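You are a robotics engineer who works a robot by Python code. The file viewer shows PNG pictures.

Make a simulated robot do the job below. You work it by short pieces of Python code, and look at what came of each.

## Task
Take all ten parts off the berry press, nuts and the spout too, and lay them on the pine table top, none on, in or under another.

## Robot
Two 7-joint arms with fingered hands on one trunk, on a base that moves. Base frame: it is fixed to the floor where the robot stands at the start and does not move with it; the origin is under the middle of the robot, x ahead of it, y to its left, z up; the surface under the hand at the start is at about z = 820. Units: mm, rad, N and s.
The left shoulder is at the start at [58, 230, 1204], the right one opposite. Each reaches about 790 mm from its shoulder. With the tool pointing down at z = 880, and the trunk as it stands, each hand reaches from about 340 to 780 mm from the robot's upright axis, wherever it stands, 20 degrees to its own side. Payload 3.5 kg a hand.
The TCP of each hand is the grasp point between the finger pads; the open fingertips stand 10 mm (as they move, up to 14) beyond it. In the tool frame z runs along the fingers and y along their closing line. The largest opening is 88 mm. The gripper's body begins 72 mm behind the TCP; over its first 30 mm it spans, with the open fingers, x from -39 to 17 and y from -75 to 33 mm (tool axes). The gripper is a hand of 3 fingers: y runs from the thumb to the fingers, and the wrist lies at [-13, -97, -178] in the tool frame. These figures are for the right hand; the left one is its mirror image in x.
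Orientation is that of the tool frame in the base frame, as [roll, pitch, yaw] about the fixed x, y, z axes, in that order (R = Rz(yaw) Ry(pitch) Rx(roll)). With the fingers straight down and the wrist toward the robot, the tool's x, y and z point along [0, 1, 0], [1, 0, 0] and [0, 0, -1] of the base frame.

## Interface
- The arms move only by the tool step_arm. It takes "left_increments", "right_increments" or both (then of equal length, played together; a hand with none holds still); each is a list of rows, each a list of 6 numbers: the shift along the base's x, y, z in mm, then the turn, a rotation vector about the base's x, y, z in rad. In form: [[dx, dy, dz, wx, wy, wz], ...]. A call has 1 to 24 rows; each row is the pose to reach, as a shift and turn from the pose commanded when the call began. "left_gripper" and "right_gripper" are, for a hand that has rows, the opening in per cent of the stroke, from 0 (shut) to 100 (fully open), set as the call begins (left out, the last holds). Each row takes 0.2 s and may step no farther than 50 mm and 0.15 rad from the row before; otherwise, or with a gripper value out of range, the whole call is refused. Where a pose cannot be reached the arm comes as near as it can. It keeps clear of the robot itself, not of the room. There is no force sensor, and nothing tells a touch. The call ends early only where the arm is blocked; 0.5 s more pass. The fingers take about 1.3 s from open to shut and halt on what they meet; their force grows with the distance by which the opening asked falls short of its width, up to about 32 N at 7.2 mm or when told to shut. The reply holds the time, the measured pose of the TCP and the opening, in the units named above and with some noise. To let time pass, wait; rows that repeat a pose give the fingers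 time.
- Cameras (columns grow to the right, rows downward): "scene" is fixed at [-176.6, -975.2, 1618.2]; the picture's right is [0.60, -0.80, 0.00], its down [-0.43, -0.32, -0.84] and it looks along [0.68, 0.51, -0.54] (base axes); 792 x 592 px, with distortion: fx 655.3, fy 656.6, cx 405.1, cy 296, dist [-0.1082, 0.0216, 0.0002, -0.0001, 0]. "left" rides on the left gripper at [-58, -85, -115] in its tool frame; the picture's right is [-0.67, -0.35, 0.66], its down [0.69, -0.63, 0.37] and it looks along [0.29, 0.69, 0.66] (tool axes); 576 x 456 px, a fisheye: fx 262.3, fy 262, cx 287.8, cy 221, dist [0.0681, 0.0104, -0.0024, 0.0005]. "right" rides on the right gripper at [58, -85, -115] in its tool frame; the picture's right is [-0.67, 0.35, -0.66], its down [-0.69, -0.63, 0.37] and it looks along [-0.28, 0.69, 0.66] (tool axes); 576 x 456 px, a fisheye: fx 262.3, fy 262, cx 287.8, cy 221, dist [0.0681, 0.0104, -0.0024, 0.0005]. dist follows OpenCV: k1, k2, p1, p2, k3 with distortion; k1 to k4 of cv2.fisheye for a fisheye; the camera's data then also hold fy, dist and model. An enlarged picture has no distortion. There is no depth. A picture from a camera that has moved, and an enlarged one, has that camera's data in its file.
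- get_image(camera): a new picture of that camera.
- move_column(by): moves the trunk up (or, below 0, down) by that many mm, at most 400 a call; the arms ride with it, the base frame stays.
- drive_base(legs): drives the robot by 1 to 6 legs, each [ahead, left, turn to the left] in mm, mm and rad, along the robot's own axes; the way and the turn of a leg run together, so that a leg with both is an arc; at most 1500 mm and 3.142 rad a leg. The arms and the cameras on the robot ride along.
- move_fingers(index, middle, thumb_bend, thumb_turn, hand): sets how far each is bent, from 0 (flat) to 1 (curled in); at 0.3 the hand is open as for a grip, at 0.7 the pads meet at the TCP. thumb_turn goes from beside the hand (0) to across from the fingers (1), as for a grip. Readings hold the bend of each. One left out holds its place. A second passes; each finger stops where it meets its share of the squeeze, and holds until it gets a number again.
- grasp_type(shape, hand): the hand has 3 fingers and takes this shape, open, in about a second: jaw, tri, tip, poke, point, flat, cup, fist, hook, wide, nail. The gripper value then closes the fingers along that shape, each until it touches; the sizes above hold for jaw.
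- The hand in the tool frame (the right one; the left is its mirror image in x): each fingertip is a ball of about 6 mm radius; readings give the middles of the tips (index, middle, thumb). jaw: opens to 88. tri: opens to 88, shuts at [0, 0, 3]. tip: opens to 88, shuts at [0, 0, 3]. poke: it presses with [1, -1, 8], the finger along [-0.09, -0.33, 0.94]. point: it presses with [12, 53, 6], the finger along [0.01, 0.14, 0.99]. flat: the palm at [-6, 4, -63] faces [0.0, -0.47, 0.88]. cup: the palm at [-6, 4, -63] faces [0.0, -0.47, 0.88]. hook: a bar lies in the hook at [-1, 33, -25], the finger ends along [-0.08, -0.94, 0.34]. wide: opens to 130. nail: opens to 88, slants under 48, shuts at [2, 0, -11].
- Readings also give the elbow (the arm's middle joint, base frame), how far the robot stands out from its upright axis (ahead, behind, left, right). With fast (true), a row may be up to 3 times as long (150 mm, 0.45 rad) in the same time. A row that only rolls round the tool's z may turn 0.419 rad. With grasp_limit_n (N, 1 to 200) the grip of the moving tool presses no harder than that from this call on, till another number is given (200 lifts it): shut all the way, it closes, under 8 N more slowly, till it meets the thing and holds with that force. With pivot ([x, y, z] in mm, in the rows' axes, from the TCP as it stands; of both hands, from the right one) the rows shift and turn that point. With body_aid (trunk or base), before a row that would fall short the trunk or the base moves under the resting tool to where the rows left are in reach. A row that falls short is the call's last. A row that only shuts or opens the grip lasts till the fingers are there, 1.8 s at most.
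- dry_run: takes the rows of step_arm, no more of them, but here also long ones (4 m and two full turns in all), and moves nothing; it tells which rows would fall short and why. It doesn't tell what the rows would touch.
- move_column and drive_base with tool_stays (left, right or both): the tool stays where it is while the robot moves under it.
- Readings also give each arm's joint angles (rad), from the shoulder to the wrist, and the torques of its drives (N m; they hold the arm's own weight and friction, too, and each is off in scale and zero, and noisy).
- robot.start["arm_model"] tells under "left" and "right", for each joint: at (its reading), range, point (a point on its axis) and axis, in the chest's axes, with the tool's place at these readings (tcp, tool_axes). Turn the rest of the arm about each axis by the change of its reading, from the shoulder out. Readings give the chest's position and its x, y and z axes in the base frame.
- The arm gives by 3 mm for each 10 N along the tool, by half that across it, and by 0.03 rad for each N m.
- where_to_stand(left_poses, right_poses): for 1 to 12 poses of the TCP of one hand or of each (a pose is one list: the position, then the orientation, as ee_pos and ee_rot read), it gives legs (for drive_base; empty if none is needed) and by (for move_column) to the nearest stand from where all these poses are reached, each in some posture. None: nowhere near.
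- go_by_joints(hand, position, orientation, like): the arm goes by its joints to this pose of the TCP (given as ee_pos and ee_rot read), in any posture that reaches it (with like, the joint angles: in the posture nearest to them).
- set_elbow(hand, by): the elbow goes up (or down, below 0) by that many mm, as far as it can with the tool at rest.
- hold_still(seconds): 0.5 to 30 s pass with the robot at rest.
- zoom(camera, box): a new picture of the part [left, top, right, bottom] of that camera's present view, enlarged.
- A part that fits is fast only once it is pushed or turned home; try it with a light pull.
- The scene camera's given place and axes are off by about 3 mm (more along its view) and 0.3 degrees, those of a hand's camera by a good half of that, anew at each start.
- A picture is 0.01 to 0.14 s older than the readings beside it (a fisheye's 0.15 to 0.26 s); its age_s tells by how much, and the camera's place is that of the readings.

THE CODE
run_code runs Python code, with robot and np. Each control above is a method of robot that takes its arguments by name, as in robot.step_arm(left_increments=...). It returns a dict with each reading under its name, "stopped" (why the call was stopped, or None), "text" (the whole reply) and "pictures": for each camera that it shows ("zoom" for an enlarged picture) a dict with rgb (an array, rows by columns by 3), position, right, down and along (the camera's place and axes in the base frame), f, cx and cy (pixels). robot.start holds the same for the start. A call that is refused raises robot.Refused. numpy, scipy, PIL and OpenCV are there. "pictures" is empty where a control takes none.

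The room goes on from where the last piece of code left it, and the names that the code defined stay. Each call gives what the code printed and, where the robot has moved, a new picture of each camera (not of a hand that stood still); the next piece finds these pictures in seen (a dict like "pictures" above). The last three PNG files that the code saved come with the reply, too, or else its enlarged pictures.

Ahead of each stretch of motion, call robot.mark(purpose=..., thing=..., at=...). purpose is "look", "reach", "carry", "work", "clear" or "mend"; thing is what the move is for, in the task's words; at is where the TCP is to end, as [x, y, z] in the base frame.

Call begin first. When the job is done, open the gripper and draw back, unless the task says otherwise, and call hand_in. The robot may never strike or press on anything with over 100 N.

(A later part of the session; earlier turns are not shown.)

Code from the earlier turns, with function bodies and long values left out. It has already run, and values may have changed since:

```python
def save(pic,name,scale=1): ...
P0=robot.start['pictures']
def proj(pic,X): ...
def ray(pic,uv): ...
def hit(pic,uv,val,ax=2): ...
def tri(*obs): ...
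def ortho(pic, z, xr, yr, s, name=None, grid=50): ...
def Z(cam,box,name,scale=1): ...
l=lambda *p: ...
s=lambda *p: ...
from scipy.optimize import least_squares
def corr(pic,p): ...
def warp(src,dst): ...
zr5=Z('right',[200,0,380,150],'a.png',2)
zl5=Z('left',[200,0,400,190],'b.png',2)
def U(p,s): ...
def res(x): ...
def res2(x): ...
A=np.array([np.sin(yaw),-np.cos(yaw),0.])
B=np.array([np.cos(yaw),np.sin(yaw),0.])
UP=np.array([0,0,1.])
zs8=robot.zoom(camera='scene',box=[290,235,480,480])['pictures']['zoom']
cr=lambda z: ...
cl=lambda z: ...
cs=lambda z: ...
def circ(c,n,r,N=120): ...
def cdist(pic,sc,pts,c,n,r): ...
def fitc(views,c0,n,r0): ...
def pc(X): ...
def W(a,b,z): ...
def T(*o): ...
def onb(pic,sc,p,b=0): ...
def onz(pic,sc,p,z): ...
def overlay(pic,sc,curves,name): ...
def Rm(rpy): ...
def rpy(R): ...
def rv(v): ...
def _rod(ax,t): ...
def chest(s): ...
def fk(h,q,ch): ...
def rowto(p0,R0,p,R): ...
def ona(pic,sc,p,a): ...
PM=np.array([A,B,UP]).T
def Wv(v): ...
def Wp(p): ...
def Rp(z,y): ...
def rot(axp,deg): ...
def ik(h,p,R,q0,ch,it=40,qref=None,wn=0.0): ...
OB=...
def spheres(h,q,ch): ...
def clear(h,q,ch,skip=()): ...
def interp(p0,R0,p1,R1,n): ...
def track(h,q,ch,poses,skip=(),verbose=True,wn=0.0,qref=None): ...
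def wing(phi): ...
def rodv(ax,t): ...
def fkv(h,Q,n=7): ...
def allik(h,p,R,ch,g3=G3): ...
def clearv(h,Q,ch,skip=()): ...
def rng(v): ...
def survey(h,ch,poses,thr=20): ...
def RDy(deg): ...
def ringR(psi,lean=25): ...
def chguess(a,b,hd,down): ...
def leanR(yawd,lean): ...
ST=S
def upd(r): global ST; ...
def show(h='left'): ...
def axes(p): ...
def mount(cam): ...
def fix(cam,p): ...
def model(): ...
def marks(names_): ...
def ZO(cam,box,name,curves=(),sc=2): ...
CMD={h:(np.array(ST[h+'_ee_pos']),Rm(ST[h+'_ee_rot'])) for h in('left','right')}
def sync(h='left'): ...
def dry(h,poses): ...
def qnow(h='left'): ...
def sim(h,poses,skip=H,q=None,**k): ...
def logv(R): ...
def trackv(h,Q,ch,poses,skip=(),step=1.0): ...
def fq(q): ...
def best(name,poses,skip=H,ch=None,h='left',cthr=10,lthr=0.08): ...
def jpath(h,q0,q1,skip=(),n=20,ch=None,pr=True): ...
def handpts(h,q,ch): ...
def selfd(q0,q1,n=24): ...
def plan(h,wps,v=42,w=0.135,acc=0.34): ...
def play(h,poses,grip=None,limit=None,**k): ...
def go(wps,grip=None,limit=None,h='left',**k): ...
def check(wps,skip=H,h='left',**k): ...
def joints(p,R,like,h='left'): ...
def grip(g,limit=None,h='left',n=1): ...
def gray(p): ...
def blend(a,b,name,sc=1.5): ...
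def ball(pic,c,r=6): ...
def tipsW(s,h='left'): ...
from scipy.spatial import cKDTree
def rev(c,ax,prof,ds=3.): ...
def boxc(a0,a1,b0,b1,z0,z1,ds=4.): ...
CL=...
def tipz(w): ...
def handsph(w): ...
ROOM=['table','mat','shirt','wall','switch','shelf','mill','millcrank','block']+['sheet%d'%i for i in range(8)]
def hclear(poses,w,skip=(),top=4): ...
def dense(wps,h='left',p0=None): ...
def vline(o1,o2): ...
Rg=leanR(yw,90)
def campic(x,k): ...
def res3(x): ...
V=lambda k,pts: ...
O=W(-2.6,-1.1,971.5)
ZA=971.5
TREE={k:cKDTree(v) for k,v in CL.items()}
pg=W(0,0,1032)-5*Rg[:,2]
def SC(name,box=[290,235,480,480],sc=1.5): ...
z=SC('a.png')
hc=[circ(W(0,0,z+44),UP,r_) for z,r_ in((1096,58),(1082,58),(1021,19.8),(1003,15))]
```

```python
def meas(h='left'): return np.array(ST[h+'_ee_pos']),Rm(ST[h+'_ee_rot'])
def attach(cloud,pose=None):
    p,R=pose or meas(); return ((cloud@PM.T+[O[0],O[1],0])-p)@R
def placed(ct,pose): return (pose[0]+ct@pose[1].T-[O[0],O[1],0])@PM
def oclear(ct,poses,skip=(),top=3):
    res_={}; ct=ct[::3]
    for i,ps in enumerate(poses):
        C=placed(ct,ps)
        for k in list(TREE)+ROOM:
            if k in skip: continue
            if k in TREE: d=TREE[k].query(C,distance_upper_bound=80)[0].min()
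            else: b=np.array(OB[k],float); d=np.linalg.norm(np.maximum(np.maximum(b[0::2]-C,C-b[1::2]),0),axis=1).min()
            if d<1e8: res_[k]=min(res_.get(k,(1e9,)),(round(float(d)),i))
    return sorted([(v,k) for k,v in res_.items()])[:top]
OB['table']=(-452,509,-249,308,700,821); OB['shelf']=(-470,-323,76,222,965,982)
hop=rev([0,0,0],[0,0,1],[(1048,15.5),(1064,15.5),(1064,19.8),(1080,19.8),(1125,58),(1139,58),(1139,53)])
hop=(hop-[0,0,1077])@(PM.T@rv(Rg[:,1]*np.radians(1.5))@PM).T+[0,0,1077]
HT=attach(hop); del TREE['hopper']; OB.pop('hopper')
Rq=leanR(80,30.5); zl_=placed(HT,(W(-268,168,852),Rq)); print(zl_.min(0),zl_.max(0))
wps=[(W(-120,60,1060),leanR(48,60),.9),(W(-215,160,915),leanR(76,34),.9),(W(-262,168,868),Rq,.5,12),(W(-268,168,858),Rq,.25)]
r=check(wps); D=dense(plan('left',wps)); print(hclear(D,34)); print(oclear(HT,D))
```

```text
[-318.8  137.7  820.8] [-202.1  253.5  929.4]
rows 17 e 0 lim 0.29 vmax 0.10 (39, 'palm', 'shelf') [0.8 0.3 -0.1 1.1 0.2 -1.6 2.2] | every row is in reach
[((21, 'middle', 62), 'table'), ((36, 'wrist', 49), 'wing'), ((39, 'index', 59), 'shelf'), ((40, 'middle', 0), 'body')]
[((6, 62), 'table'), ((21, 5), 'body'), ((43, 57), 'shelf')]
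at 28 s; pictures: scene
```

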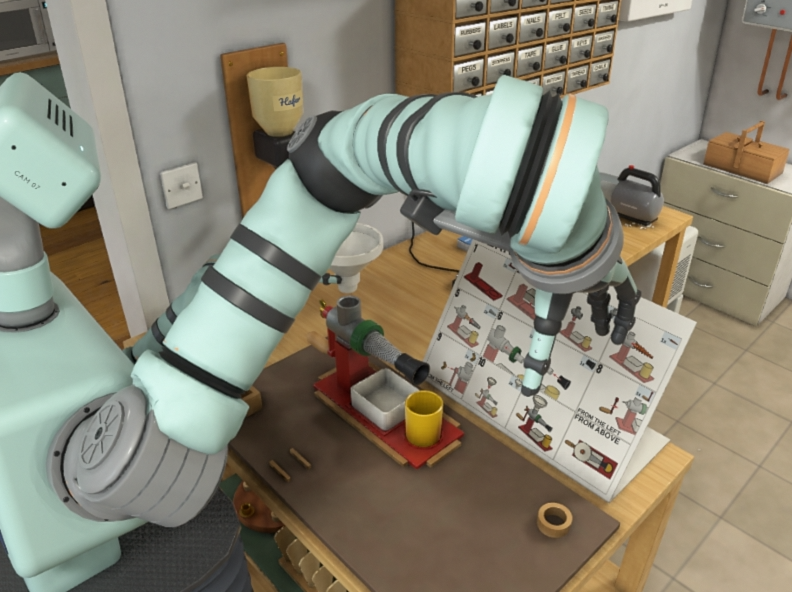

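```python
wps=[(W(-120,60,1060),leanR(48,60),.9),(W(-220,175,912),leanR(76,34),.9),(W(-274,186,868),Rq,.5,12),(W(-280,186,858),Rq,.25)]
r=check(wps); D=dense(plan('left',wps)); print(hclear(D,34)); print(oclear(HT,D))
if r['e'][0]<1 and r['c'][0]>20:
    go(wps); show()
    hw=placed(HT,meas()); print(hw.min(0),hw.max(0))
    zl=ZO('left',[200,110,470,380],'b.png')
    z=SC('a.png',[280,220,400,340])
```

```text
rows 18 e 0 lim 0.29 vmax 0.10 (30, 'palm', 'shelf') [0.9 0.3 -0.1 1.0 0.2 -1.5 2.2] | every row is in reach
[((21, 'middle', 66), 'table'), ((31, 'index', 62), 'shelf'), ((40, 'middle', 0), 'body'), ((41, 'wrist', 51), 'wing')]
[((6, 66), 'table'), ((21, 5), 'body'), ((36, 61), 'shelf')]
rows 18 off [-0.2  1.3  0.2] [2.0, -4.0, -1.0] mrad
t 32.2 left tcp [-280.2  187.3  858.2] z [0.092, 0.501, -0.86] y [-0.985, 0.175, -0.004] w 0.7
   q [0.86, 0.342, -0.082, 1.028, 0.164, -1.504, 2.21] elbow [-234.  -216.4  986.2] tips [[-4.6, 6.9, 4.9], [8.8, 6.3, 3.0], [0.2, -6.1, 1.2]] tau [15.17, 3.35, 2.09, 3.8, -0.52, -0.06, 0.03]
[-331.1  157.1  827. ] [-214.4  272.9  935.7]
at 32 s; pictures: scene, left, b.png, a.png
```

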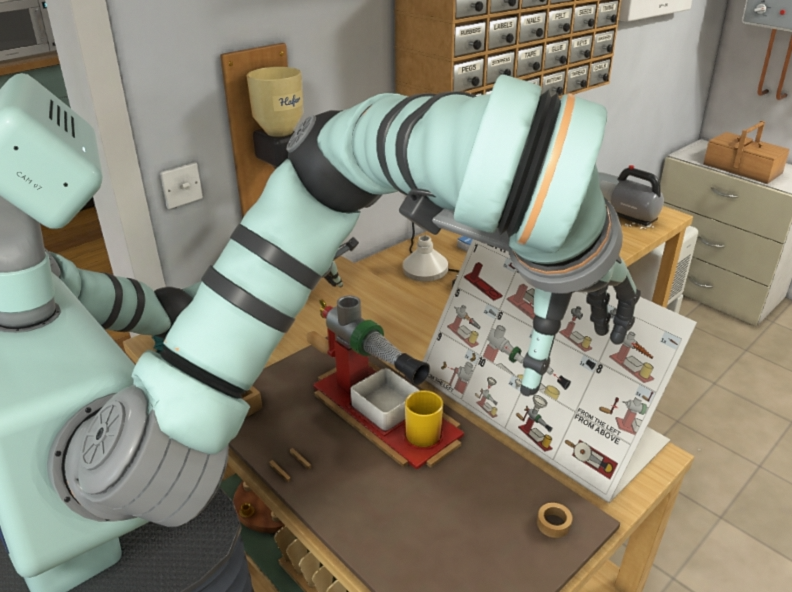

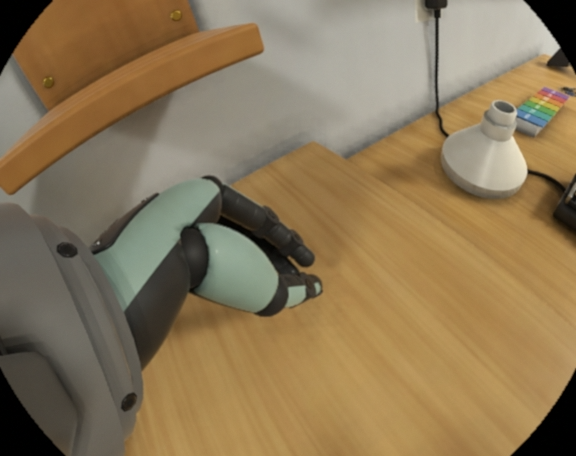

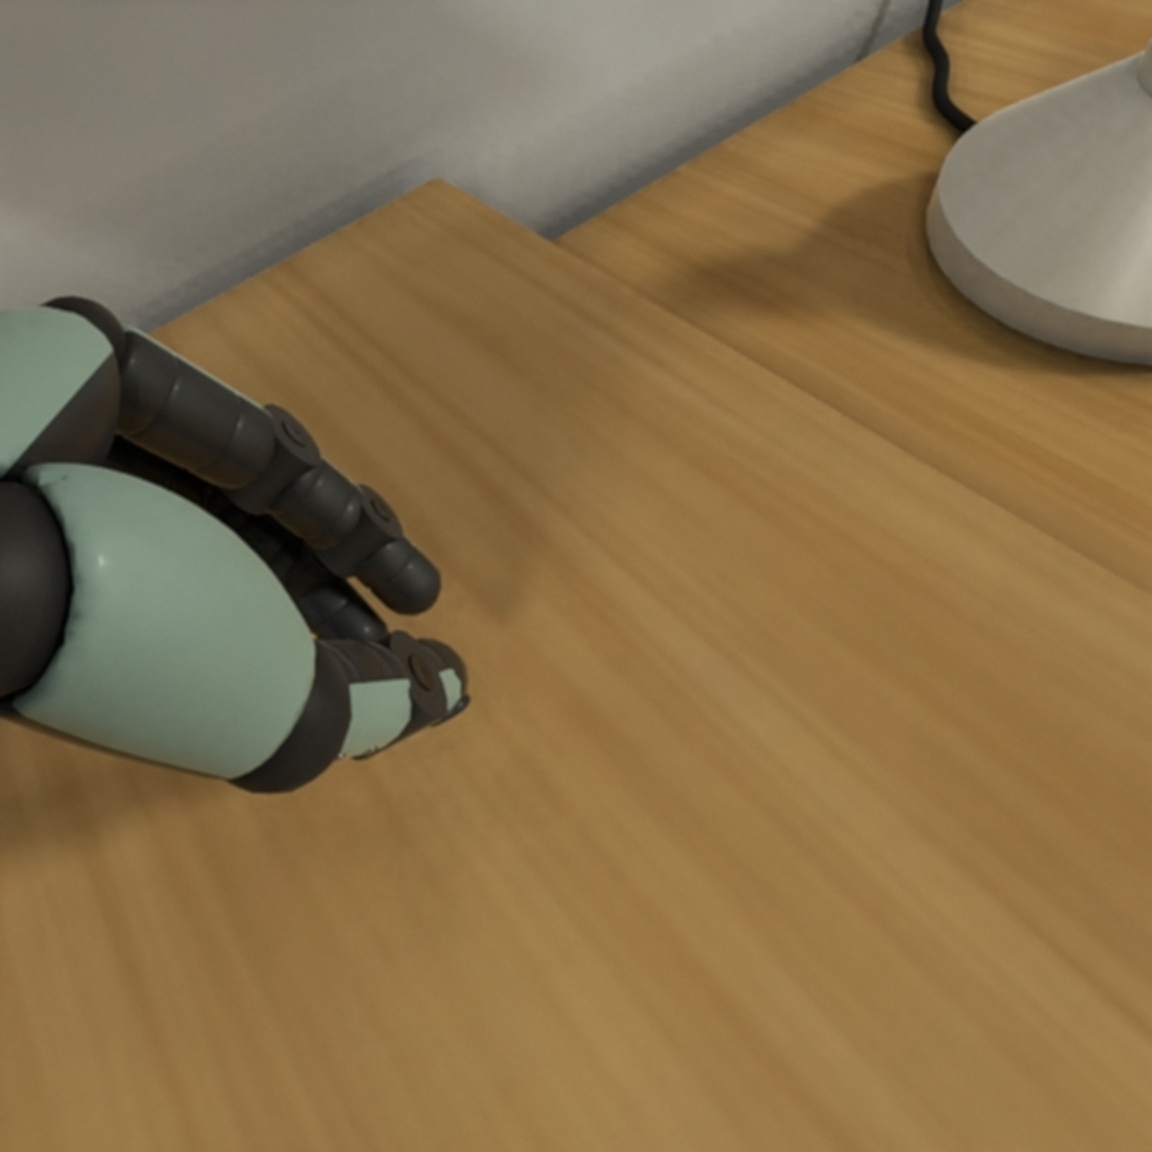

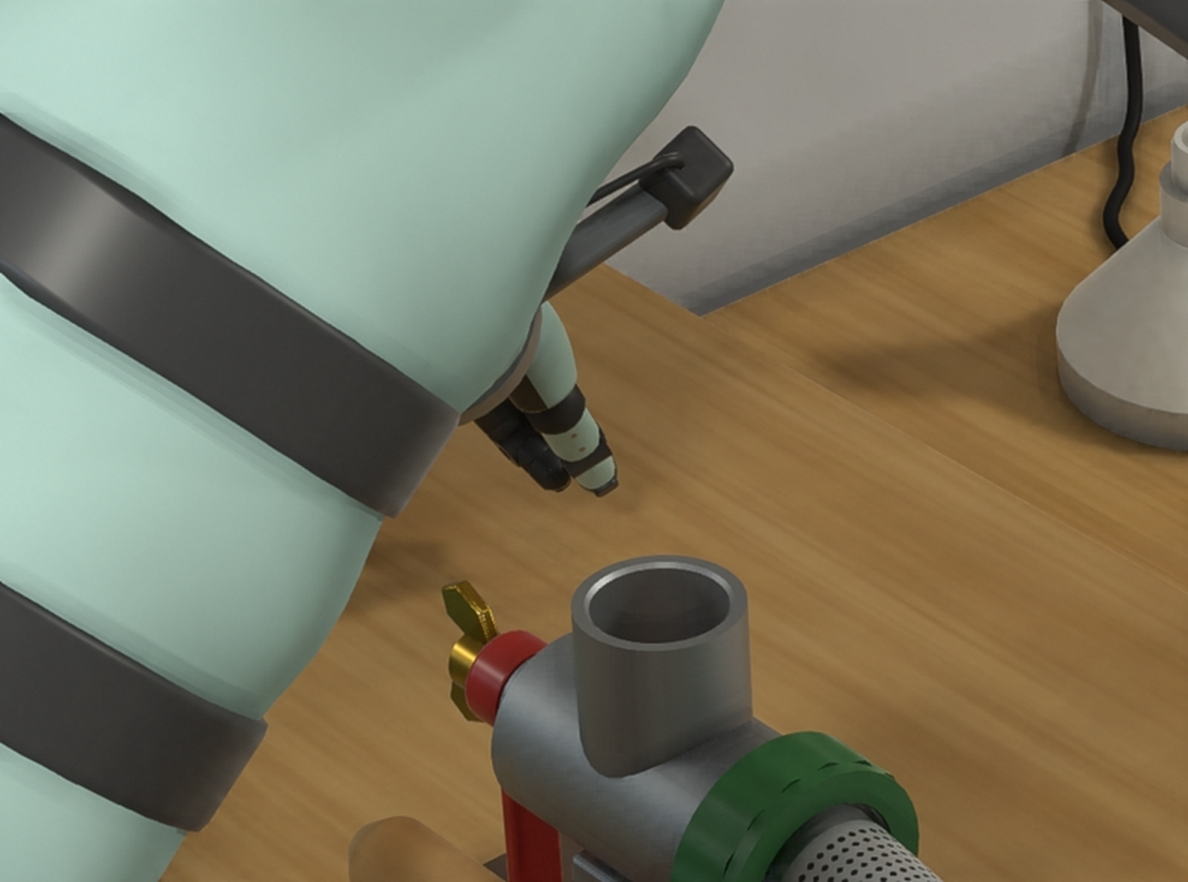

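```python
zs22=Z('scene',[385,215,475,300],'a.png',1.5)
zl22=Z('left',[425,80,576,235],'b.png',2)
zr22=Z('right',[20,10,130,110],'c.png',2)
```

```text
at 32 s; pictures: a.png, b.png, c.png
```

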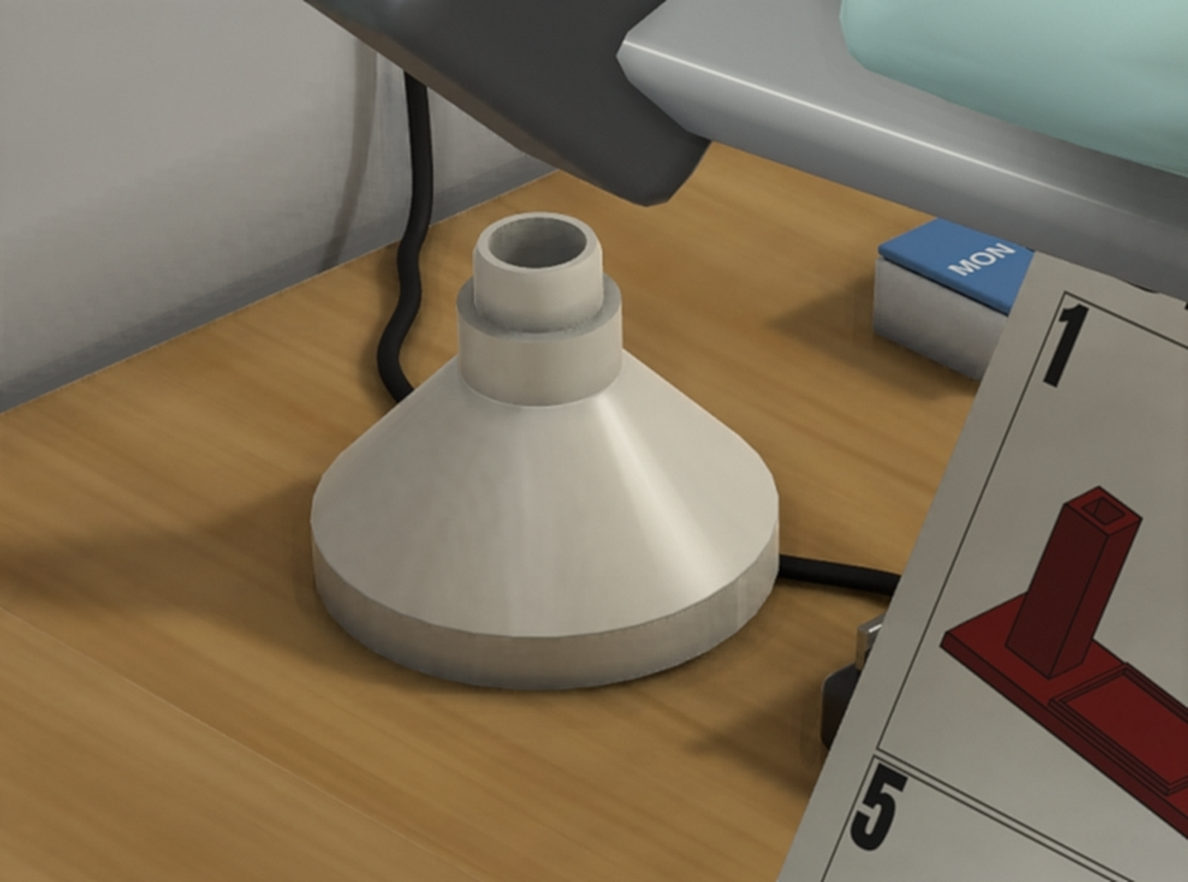

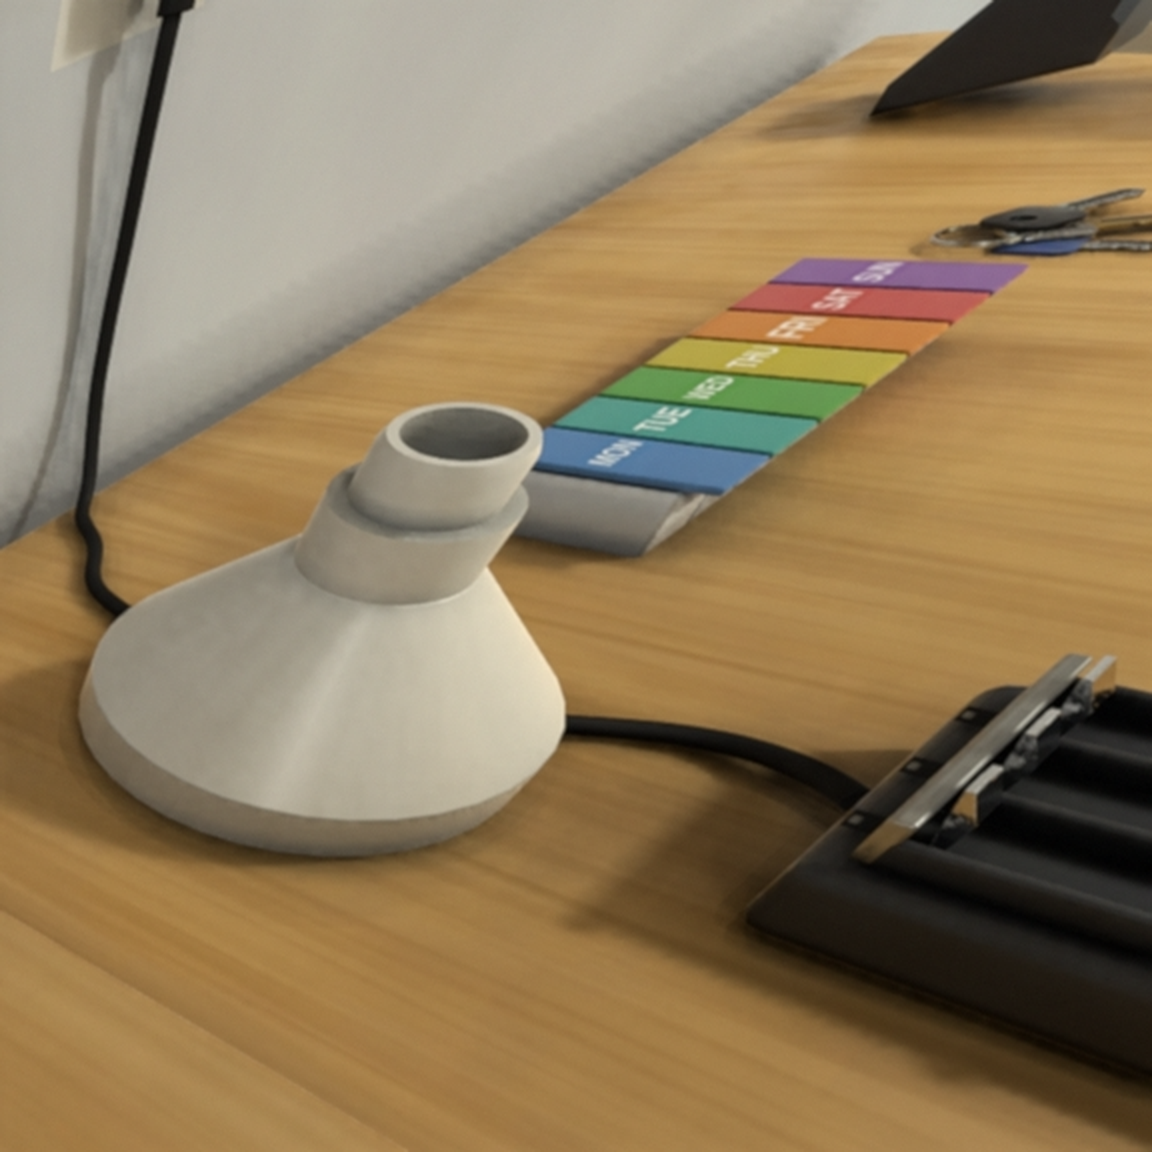

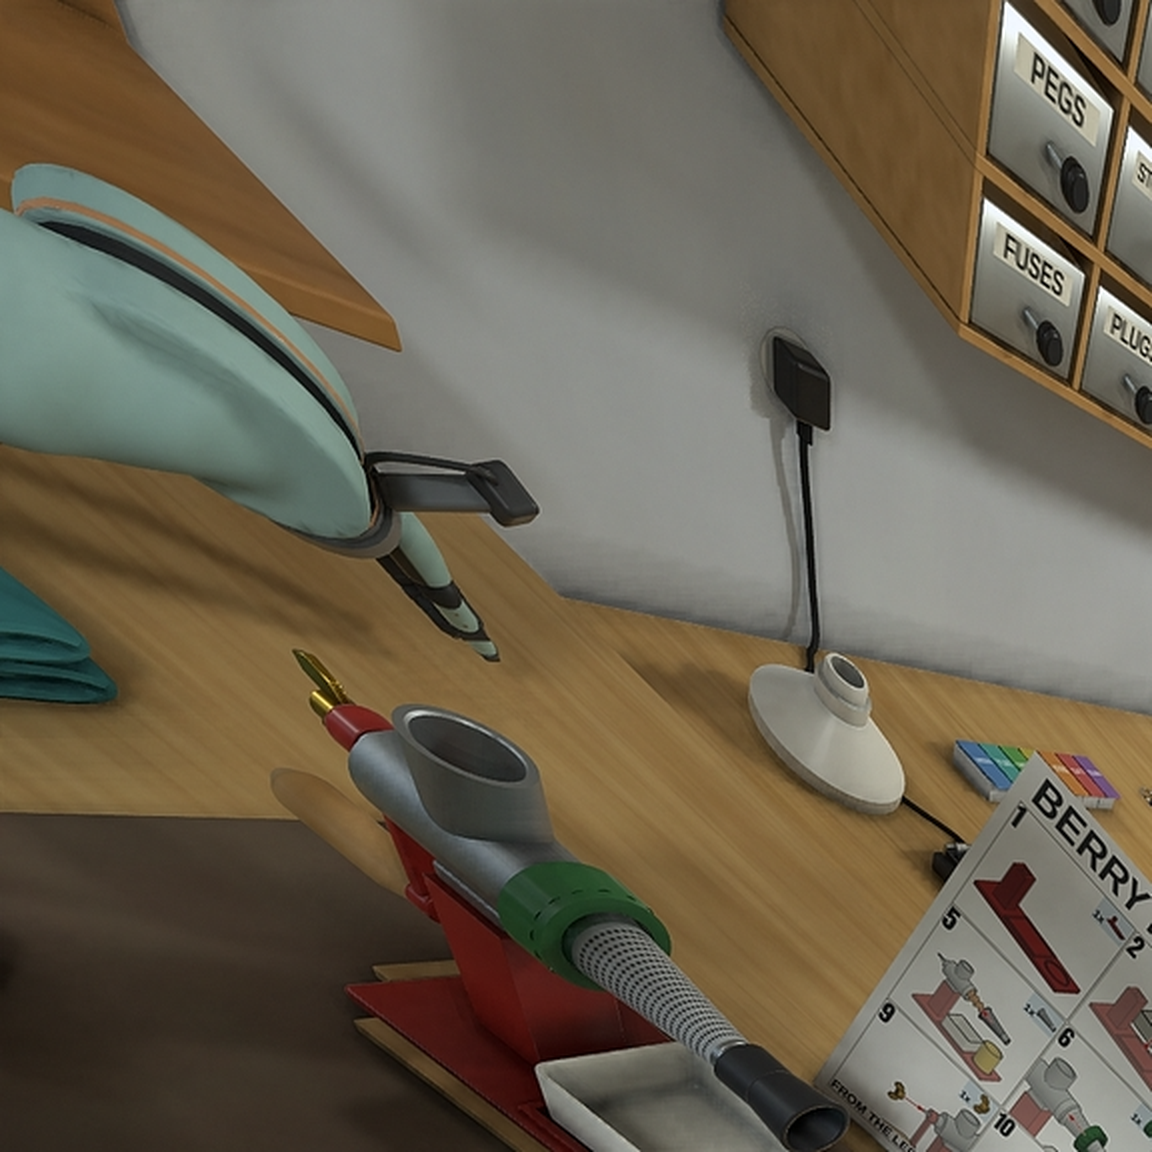

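```python
S22=cs(zs22); L22=fix('left',zl22); R22=fix('right',zr22)
c,e=T((S22,1.5,(538,241)),(L22,2,(464,432)),(R22,2,(844,671))); print('spigot centre',c,e)
x,e=fitc([(S22,1.5,[(489,241),(538,217),(587,241),(538,267)]),(L22,2,[(401,432),(464,407),(529,433),(464,459)])],Wp(c),UP,12); print('bore',pc(x),x[3],e)
x,e=fitc([(S22,1.5,[(312,520),(400,612),(540,637),(700,600),(779,500)]),(L22,2,[(92,675),(150,760),(340,820),(520,778),(565,705)])],Wp(c)-[0,0,75],UP,58); print('rim top',pc(x),x[3],e)
x,e=fitc([(S22,1.5,[(313,575),(400,662),(540,689),(700,650),(778,555)]),(L22,2,[(80,715),(150,795),(330,857),(480,825)])],Wp(c)-[0,0,90],UP,58); print('rim low',pc(x),x[3],e)
print('charger',T((L22,2,(750,918)),(cr(zr5),2,(165,965)),(cl(zl5),2,(853,953))))
print('pill',T((L22,2,(724,493)),(cr(zr5),2,(253,809)),(cl(zl5),2,(686,901))))
# has the cord or the charger moved?
cord=[onz(cr(zr5),2,p,760) for p in((30,700),(45,770),(100,835),(170,885),(205,915))]; print(np.array(cord))
print(np.array([onz(L22,2,p,760) for p in((95,590),(125,610),(570,725),(720,745),(860,800))]))
```

```text
spigot centre [-293.2  462.1  864.4] [3.6, 0.4, 3.5]
bore [-295.9  469.7  860.8] 11.887418694648806 1.7792118353151583
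rim top [-306.3  484.   776.1] 58.504821430955175 1.81645579201203
rim low [-306.5  484.4  761.5] 58.2242709315703 3.440936687081486
charger (array([-195.2,  480.9,  755.9]), [2.5, 3.0, 1.3])
pill (array([-273.6,  628.7,  787.7]), [0.9, 0.8, 0.7])
[[-399.9  527.2  760. ]
 [-346.8  495.   760. ]
 [-293.3  500.1  760. ]
 [-246.1  528.5  760. ]
 [-217.9  540.   760. ]]
[[-406.6  530.6  760. ]
 [-388.9  523.7  760. ]
 [-256.1  534.2  760. ]
 [-227.8  545.3  760. ]
 [-198.9  538.7  760. ]]
at 32 s; pictures: none, as the robot has not moved
```

```python
print(onz(S22,1.5,(538,241),851),onz(L22,2,(464,432),851),onz(R22,2,(844,671),851))
print(onz(S22,1.5,(538,241),861),onz(L22,2,(464,432),861),onz(R22,2,(844,671),861))
print(pc(L22['position']),pc(R22['position']))
def hopcurves(x):
    n=np.array([x[3],x[4],1.]);n/=np.linalg.norm(n); c=x[:3]
    return [(c+n*h_,n,r_) for h_,r_ in((0,58),(14,58),(59,19.8),(75,19.8),(91,12))]
PTS={0:[(S22,1.5,[(400,662),(540,689),(700,650)]),(L22,2,[(150,795),(330,857),(480,825)])],1:[(S22,1.5,[(312,520),(400,612),(540,637),(700,600),(779,500)]),(L22,2,[(92,675),(150,760),(340,820),(520,778),(565,705)])],
2:[(S22,1.5,[(480,392),(540,405),(600,392)]),(L22,2,[(300,570),(390,604),(470,585)])],4:[(S22,1.5,[(489,241),(538,217),(587,241),(538,267)]),(L22,2,[(401,432),(464,407),(529,433),(464,459)])]}
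def f(x,only=None):
    cv_=hopcurves(x); return np.concatenate([cdist(p,s_,pts,*cv_[k]) for k,v in PTS.items() for p,s_,pts in v if only is None or p is only])
for only in(None,S22,L22):
    so=least_squares(f,np.r_[W(-300,475,765),0,0],kwargs=dict(only=only),x_scale=[1,1,1,.02,.02]); print(pc(so.x),np.round(so.x[3:],3).tolist(),np.abs(so.fun).max(),'top',pc(hopcurves(so.x)[4][0]))
zl23=ZO('left',[0,0,360,220],'a.png',marks(['shelf1','shelf2','screw','tabBL']))
```

```text
[-309.3  483.1  851. ] [-303.7  495.   851. ] [-313.1  476.5  851. ]
[-295.6  469.5  861. ] [-296.2  471.   861. ] [-299.5  463.3  861. ]
[-200.4  163.2  988.9] [ 471.  -284.1 1428.1]
[-307.7  483.3  769.2] [-0.139, -0.098] 2.5495627784708614 top [-296.9  472.6  859. ]
[-315.5  494.   754.9] [-0.061, 0.003] 1.6120252316146662 top [-314.9  488.5  845.7]
[-307.7  482.9  768.4] [-0.106, -0.097] 2.184591686564626 top [-297.4  475.   858.5]
at 32 s; pictures: a.png
```

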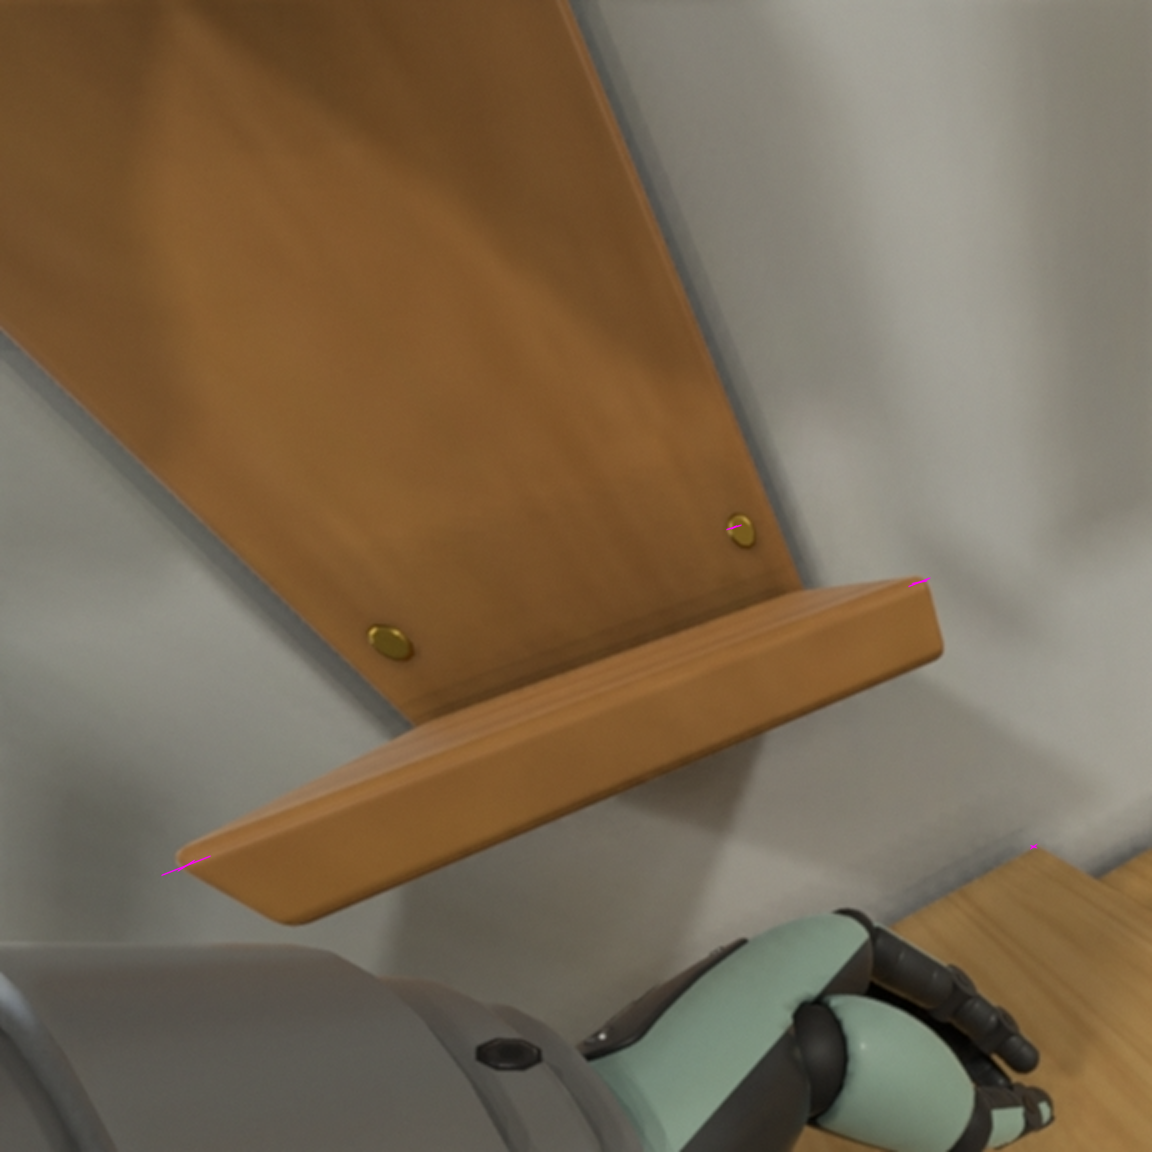

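```python
HOP=np.array([-296.5,471,860.])
def tipz(w): return np.interp(w,[0,66,88,105,116,130],[3.2,3.4,2.5,-2,-6,-11.5])
wps=[(W(-225,130,900),leanR(60,40),.8),(W(-150,20,ZA+10),leanR(12,80),1),(W(-112,0,ZA),wing(-90),.7)]
r=check(wps); D=dense(plan('left',wps)); print(hclear(D,36))
q1=r['h'][0,-1]
for hi in(30,45,60,70):
    ps=[(W(-112,0,ZA),wing(-90)),(W(-76,0,ZA),wing(-90)),(W(-76,0,ZA),wing(hi/2-45)),(W(-77,0,ZA),wing(hi)),(W(-77,0,ZA),wing(hi/2-45)),(W(-77,0,ZA),wing(hi-180))]
    rr=trackv('left',q1,chest(ST),ps); print(hi,'e %.0f c %.0f l %.2f v %.2f'%(rr['e'][0],rr['c'][0],rr['l'][0],rr['v'][0]),[fq(q) for q in rr['h'][0,[1,3,5]]],[clear('left',q,chest(ST)) for q in rr['h'][0,[3,5]]],hclear(dense(ps[1:],p0=ps[0]),30,skip=('wing','crank'),top=2))
```

```text
rows 17 e 0 lim 0.64 vmax 0.15 (29, 'palm', 'shelf') [0.3 0.6 -0.1 1.7 2.2 -0.9 0.5] | every row is in reach
[((25, 'middle', 0), 'table'), ((26, 'thumb', 44), 'wing'), ((33, 'palm', 0), 'shelf'), ((41, 'thumb', 45), 'crank')]
30 e 0 c -38 l 0.01 v 0.12 ['[0.3 0.5 -0.1 1.7 2.0 -0.8 0.6]', '[1.0 1.0 -0.9 1.3 2.9 -1.7 2.7]', '[0.5 0.2 0.2 1.2 2.7 -1.6 -0.6]'] [(16, 'wrist', 'mill'), (-38, 'wrist', 'shirt')] [((-32, 'wrist', 135), 'shirt'), ((0, 'wrist', 135), 'table')]
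45 e 54 c -25 l 0.00 v 0.11 ['[0.3 0.5 -0.1 1.7 2.0 -0.8 0.6]', '[1.0 0.9 -0.8 1.1 2.9 -2.0 3.0]', '[0.4 0.1 0.3 1.4 2.4 -1.5 -0.3]'] [(6, 'wrist', 'mill'), (-25, 'wrist', 'shirt')] [((-19, 'wrist', 141), 'shirt'), ((13, 'wrist', 141), 'table')]
60 e 234 c -24 l 0.00 v 0.24 ['[0.3 0.5 -0.1 1.7 2.0 -0.8 0.6]', '[1.2 0.8 -1.1 0.8 2.9 -2.5 3.0]', '[0.3 0.1 0.2 1.5 2.3 -1.3 -0.0]'] [(-13, 'wrist', 'millcrank'), (-7, 'fore', 'shirt')] [((-1, 'wrist', 146), 'shirt'), ((13, 'wrist', 64), 'mill')]
70 e 1106 c -49 l 0.00 v 1.09 ['[0.3 0.5 -0.1 1.7 2.0 -0.8 0.6]', '[1.5 0.5 -1.3 0.2 2.9 -2.9 3.0]', '[3.0 0.2 0.2 0.0 2.4 -2.1 -3.0]'] [(-37, 'wrist', 'millcrank'), (340, 'upper', 'wall')] [((13, 'wrist', 64), 'mill'), ((13, 'wrist', 150), 'shirt')]
at 32 s; pictures: scene
```

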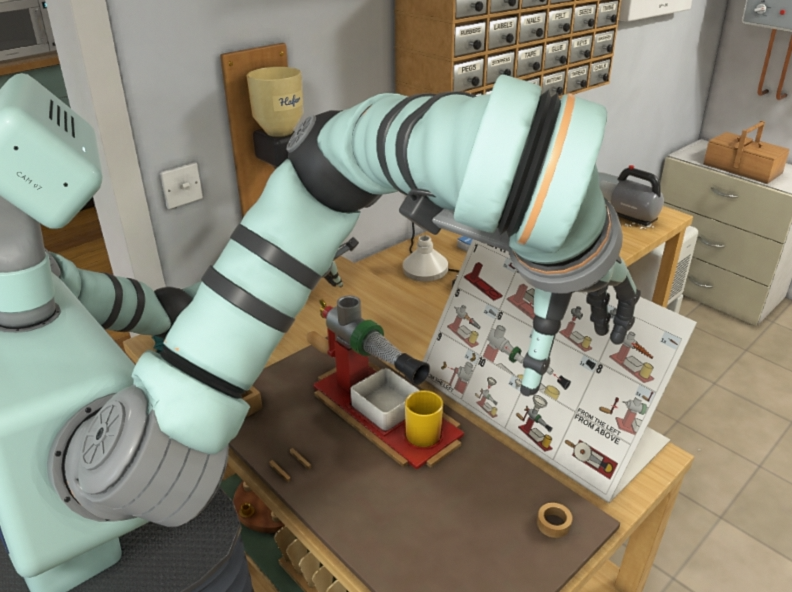

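```python
def wingT(phi,tx=0,ty=0): return wing(phi)@rv([np.radians(tx),0,0])@rv([0,np.radians(ty),0])
print(PM.T@wingT(-90,10)@np.array([13,-97,-178.]))
ch=chest(ST)
for tx in(0,6,12):
  for ty in(-15,0,15):
    for lo in(-150,-130,-110):
        ps=[(W(-76,0,ZA),wingT(f,tx,ty)) for f in np.linspace(lo,lo+180,5)]
        Q=allik('left',*ps[0],ch)
        if not len(Q): continue
        r=trackv('left',Q,ch,ps,('crank','handle','body','throat'),step=1.5); ok=(r['e']<3)&(r['l']>0.03)
        if ok.any():
            i=np.where(ok)[0][r['c'][ok].argmax()]; print(tx,ty,lo,'c %.0f l %.2f'%(r['c'][i],r['l'][i]),fq(Q[i]),fq(r['h'][i,-1]),'q3',rng(Q[ok&(r['c']>r['c'][i]-3),2]))
```

```text
[-192.1  -64.6  -13. ]
0 0 -150 c -34 l 0.05 [0.6 0.8 -0.8 1.3 -2.6 -1.3 -1.3] [1.9 0.9 -2.5 1.3 -2.3 -1.5 1.8] q3 -0.8..0.4
0 0 -130 c -13 l 0.03 [0.6 0.9 -0.9 1.5 -2.4 -1.0 -1.3] [1.8 0.8 -2.5 1.1 -2.1 -1.9 2.3] q3 -0.9..-0.6
0 0 -110 c 9 l 0.05 [0.6 1.0 -0.9 1.6 -2.5 -0.7 -1.2] [1.6 0.7 -2.3 0.9 -1.9 -2.3 2.9] q3 -0.9..-0.8
0 15 -130 c 10 l 0.05 [0.4 0.9 -0.6 1.7 -2.8 -0.5 -1.4] [1.6 0.7 -2.3 0.7 -1.9 -2.4 2.5] q3 -0.6..-0.6
6 -15 -150 c -45 l 0.06 [0.8 0.7 -1.0 0.9 -2.3 -1.8 -1.0] [1.9 1.0 -2.5 1.6 -2.4 -1.1 1.8] q3 -1.0..-0.6
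6 -15 -130 c -40 l 0.03 [0.8 0.8 -1.1 1.2 -2.2 -1.5 -1.0] [1.9 0.9 -2.5 1.4 -2.3 -1.4 2.2] q3 -1.1..-0.6
6 -15 -110 c -24 l 0.04 [0.8 0.9 -1.1 1.4 -2.2 -1.1 -0.9] [1.8 0.8 -2.5 1.2 -2.1 -1.8 2.7] q3 -1.1..-0.8
6 0 -150 c -18 l 0.06 [1.0 0.9 -1.4 1.3 -2.0 -1.5 -1.5] [1.8 0.9 -2.5 1.3 -2.2 -1.5 1.8] q3 -1.4..0.5
6 0 -130 c -2 l 0.04 [1.0 1.0 -1.5 1.4 -1.9 -1.3 -1.4] [1.8 0.8 -2.5 1.2 -2.1 -1.8 2.2] q3 -1.5..-0.8
6 0 -110 c 1 l 0.06 [1.0 1.1 -1.5 1.6 -1.9 -1.0 -1.3] [1.6 0.8 -2.3 1.0 -1.9 -2.1 2.8] q3 -1.5..-0.9
6 15 -150 c 7 l 0.04 [0.9 1.1 -1.4 1.5 -2.0 -1.1 -2.0] [1.7 0.7 -2.4 1.0 -2.1 -1.9 1.9] q3 -1.4..-0.6
6 15 -130 c -2 l 0.05 [0.9 1.2 -1.4 1.7 -2.0 -0.9 -1.8] [1.6 0.7 -2.3 0.8 -1.9 -2.2 2.4] q3 -1.4..-0.8
12 -15 -150 c -31 l 0.08 [1.0 0.8 -1.4 0.9 -2.0 -1.8 -1.0] [1.9 1.0 -2.5 1.6 -2.2 -1.1 1.7] q3 -1.4..-0.6
12 -15 -130 c -29 l 0.03 [1.0 0.9 -1.5 1.1 -1.9 -1.6 -1.0] [1.9 0.9 -2.5 1.5 -2.2 -1.4 2.1] q3 -1.5..-0.8
12 -15 -110 c -19 l 0.06 [1.0 1.0 -1.5 1.3 -2.0 -1.3 -0.9] [1.8 0.9 -2.5 1.3 -2.1 -1.7 2.6] q3 -1.5..-0.8
12 0 -150 c -2 l 0.07 [1.1 1.0 -1.6 1.3 -1.9 -1.5 -1.5] [1.8 0.9 -2.5 1.3 -2.1 -1.5 1.7] q3 -1.6..0.5
12 0 -130 c 9 l 0.05 [1.2 1.0 -1.8 1.4 -1.8 -1.4 -1.4] [1.7 0.8 -2.5 1.2 -2.0 -1.7 2.1] q3 -1.8..-0.8
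12 0 -110 c -3 l 0.08 [1.2 1.1 -1.8 1.5 -1.9 -1.1 -1.2] [1.7 0.8 -2.4 1.1 -1.9 -2.0 2.6] q3 -1.8..-0.9
12 15 -150 c -3 l 0.04 [1.2 1.1 -1.8 1.5 -1.8 -1.3 -2.0] [1.7 0.8 -2.4 1.0 -2.0 -1.9 1.8] q3 -1.8..-0.8
12 15 -130 c -9 l 0.06 [1.2 1.2 -1.8 1.6 -1.8 -1.0 -1.8] [1.6 0.7 -2.3 0.9 -1.9 -2.2 2.3] q3 -1.8..-0.9
12 15 -110 c -10 l 0.06 [0.8 1.1 -1.0 1.7 -2.8 -0.5 -1.0] [1.4 0.8 -2.0 0.8 -1.9 -2.3 2.8] q3 -1.9..-1.0
at 32 s; pictures: none, as the robot has not moved
```

```python
for tx in(0,6):
  for ty in(-20,-10,0,10,20):
    ps=[CMD['left'],(W(-225,130,900),leanR(60,40)),(W(-150,20,ZA+10),leanR(12,80)),(W(-112,0,ZA),wingT(-90,tx,ty))]+[(W(-76,0,ZA),wingT(f,tx,ty)) for f in(-90,-45,0,20)]
    r=trackv('left',qnow(),chest(ST),ps,('crank','handle','body','throat','shelf')); r2=trackv('left',r['h'][0,4],chest(ST),ps[4:],('crank','handle','body','throat'))
    print(tx,ty,'e %.0f c %.0f l %.2f'%(r['e'][0],r2['c'][0],r['l'][0]),[fq(q) for q in r['h'][0,[4,6,7]]])
```

```text
0 -20 e 0 c -14 l 0.22 ['[0.3 0.3 -0.0 1.6 2.4 -0.9 0.4]', '[0.9 1.3 -1.0 1.9 2.1 -0.7 2.6]', '[1.0 1.2 -1.1 1.7 2.4 -1.0 2.8]']
0 -10 e 0 c 15 l 0.31 ['[0.3 0.4 -0.1 1.7 2.2 -0.8 0.5]', '[0.8 1.1 -0.8 1.7 2.3 -1.0 2.4]', '[1.0 1.1 -0.9 1.6 2.6 -1.3 2.7]']
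0 0 e 0 c 26 l 0.15 ['[0.3 0.5 -0.1 1.7 2.0 -0.8 0.6]', '[0.9 1.1 -0.8 1.6 2.4 -1.3 2.3]', '[1.0 1.0 -0.9 1.4 2.7 -1.5 2.6]']
0 10 e 1 c 12 l 0.00 ['[0.3 0.7 -0.2 1.8 1.8 -0.7 0.7]', '[0.9 1.0 -0.8 1.4 2.6 -1.5 2.2]', '[1.0 0.9 -0.9 1.2 2.9 -1.8 2.5]']
0 20 e 50 c 8 l 0.00 ['[0.4 0.8 -0.3 1.9 1.6 -0.7 1.0]', '[1.0 0.9 -0.8 1.3 2.7 -1.8 2.2]', '[1.1 0.8 -0.9 1.0 2.9 -2.1 2.5]']
6 -20 e 0 c -15 l 0.32 ['[0.3 0.3 -0.0 1.5 2.5 -1.0 0.4]', '[0.9 1.2 -1.0 1.9 2.3 -0.6 2.4]', '[1.0 1.2 -1.1 1.7 2.5 -0.9 2.7]']
6 -10 e 0 c 14 l 0.23 ['[0.3 0.4 -0.1 1.6 2.3 -1.0 0.5]', '[0.8 1.1 -0.8 1.7 2.4 -1.0 2.3]', '[0.9 1.1 -0.9 1.6 2.6 -1.2 2.6]']
6 0 e 0 c 25 l 0.09 ['[0.3 0.6 -0.1 1.7 2.2 -0.9 0.5]', '[0.8 1.0 -0.8 1.6 2.5 -1.2 2.2]', '[0.9 1.0 -0.9 1.4 2.8 -1.5 2.5]']
6 10 e 19 c 9 l 0.00 ['[0.4 0.7 -0.2 1.7 2.0 -0.9 0.6]', '[0.9 1.0 -0.8 1.4 2.7 -1.5 2.1]', '[1.0 0.9 -0.9 1.2 2.9 -1.7 2.4]']
6 20 e 53 c 7 l 0.00 ['[0.4 0.8 -0.3 1.8 1.8 -0.9 0.8]', '[1.0 0.9 -0.8 1.2 2.8 -1.7 2.1]', '[1.0 0.8 -0.8 1.0 2.9 -2.1 2.5]']
at 32 s; pictures: none, as the robot has not moved
```

```python
robot.mark(purpose='reach',thing='wing nut',at=W(-76,0,ZA).tolist())
wps=[(W(-225,130,900),leanR(60,40),.8),(W(-150,20,ZA+10),leanR(12,80),1),(W(-108,0,ZA+1),wing(-90),.7)]
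D=dense(plan('left',wps)); print(hclear(D,88))
r=upd(robot.grasp_type(shape='jaw',hand='left'))
go(wps,grip=36/.88,limit=200); show()
def wingmodel(ang=0,da=0):
    C=[circ(W(a+da,0,ZA),A,7) for a in(-63,-74)]+[circ(W(-63,0,ZA),A,12),circ(W(-77,0,ZA),A,3)]
    for sg in(1,-1):
        d=sg*(np.cos(np.radians(ang))*UP+np.sin(np.radians(ang))*B); C.append([W(a+da,0,ZA)+d*r_ for a,r_ in((-66,7),(-69,15),(-78,18.5),(-84.5,15),(-80,9),(-74,7))])
    return C
zl24=ZO('left',[280,220,400,340],'a.png',wingmodel())
zs24=ZO('scene',[295,280,355,340],'b.png',wingmodel()+[ball(cs(P0['scene']),c) for c in tipsW(ST)],1.5)
```

```text
[((26, 'middle', 0), 'table'), ((33, 'palm', 0), 'shelf'), ((45, 'thumb', 41), 'wing'), ((46, 'wrist', 45), 'shirt')]
rows 17 off [-0.5 -0.9  0.8] [4.0, -0.0, 1.0] mrad
t 36.8 left tcp [-108.5   -0.9  973.3] z [1.0, 0.001, 0.0] y [-0.001, 1.0, 0.004] w 34.8
   q [0.255, 0.585, -0.073, 1.726, 2.143, -0.838, 0.548] elbow [-335.9 -378.2  922.4] tips [[-4.9, 24.1, 2.5], [8.3, 23.3, 3.0], [-0.1, -23.9, 2.9]] tau [8.79, 5.11, 4.1, 3.25, 0.19, -0.01, -0.01]
at 37 s; pictures: scene, left, a.png, b.png
```

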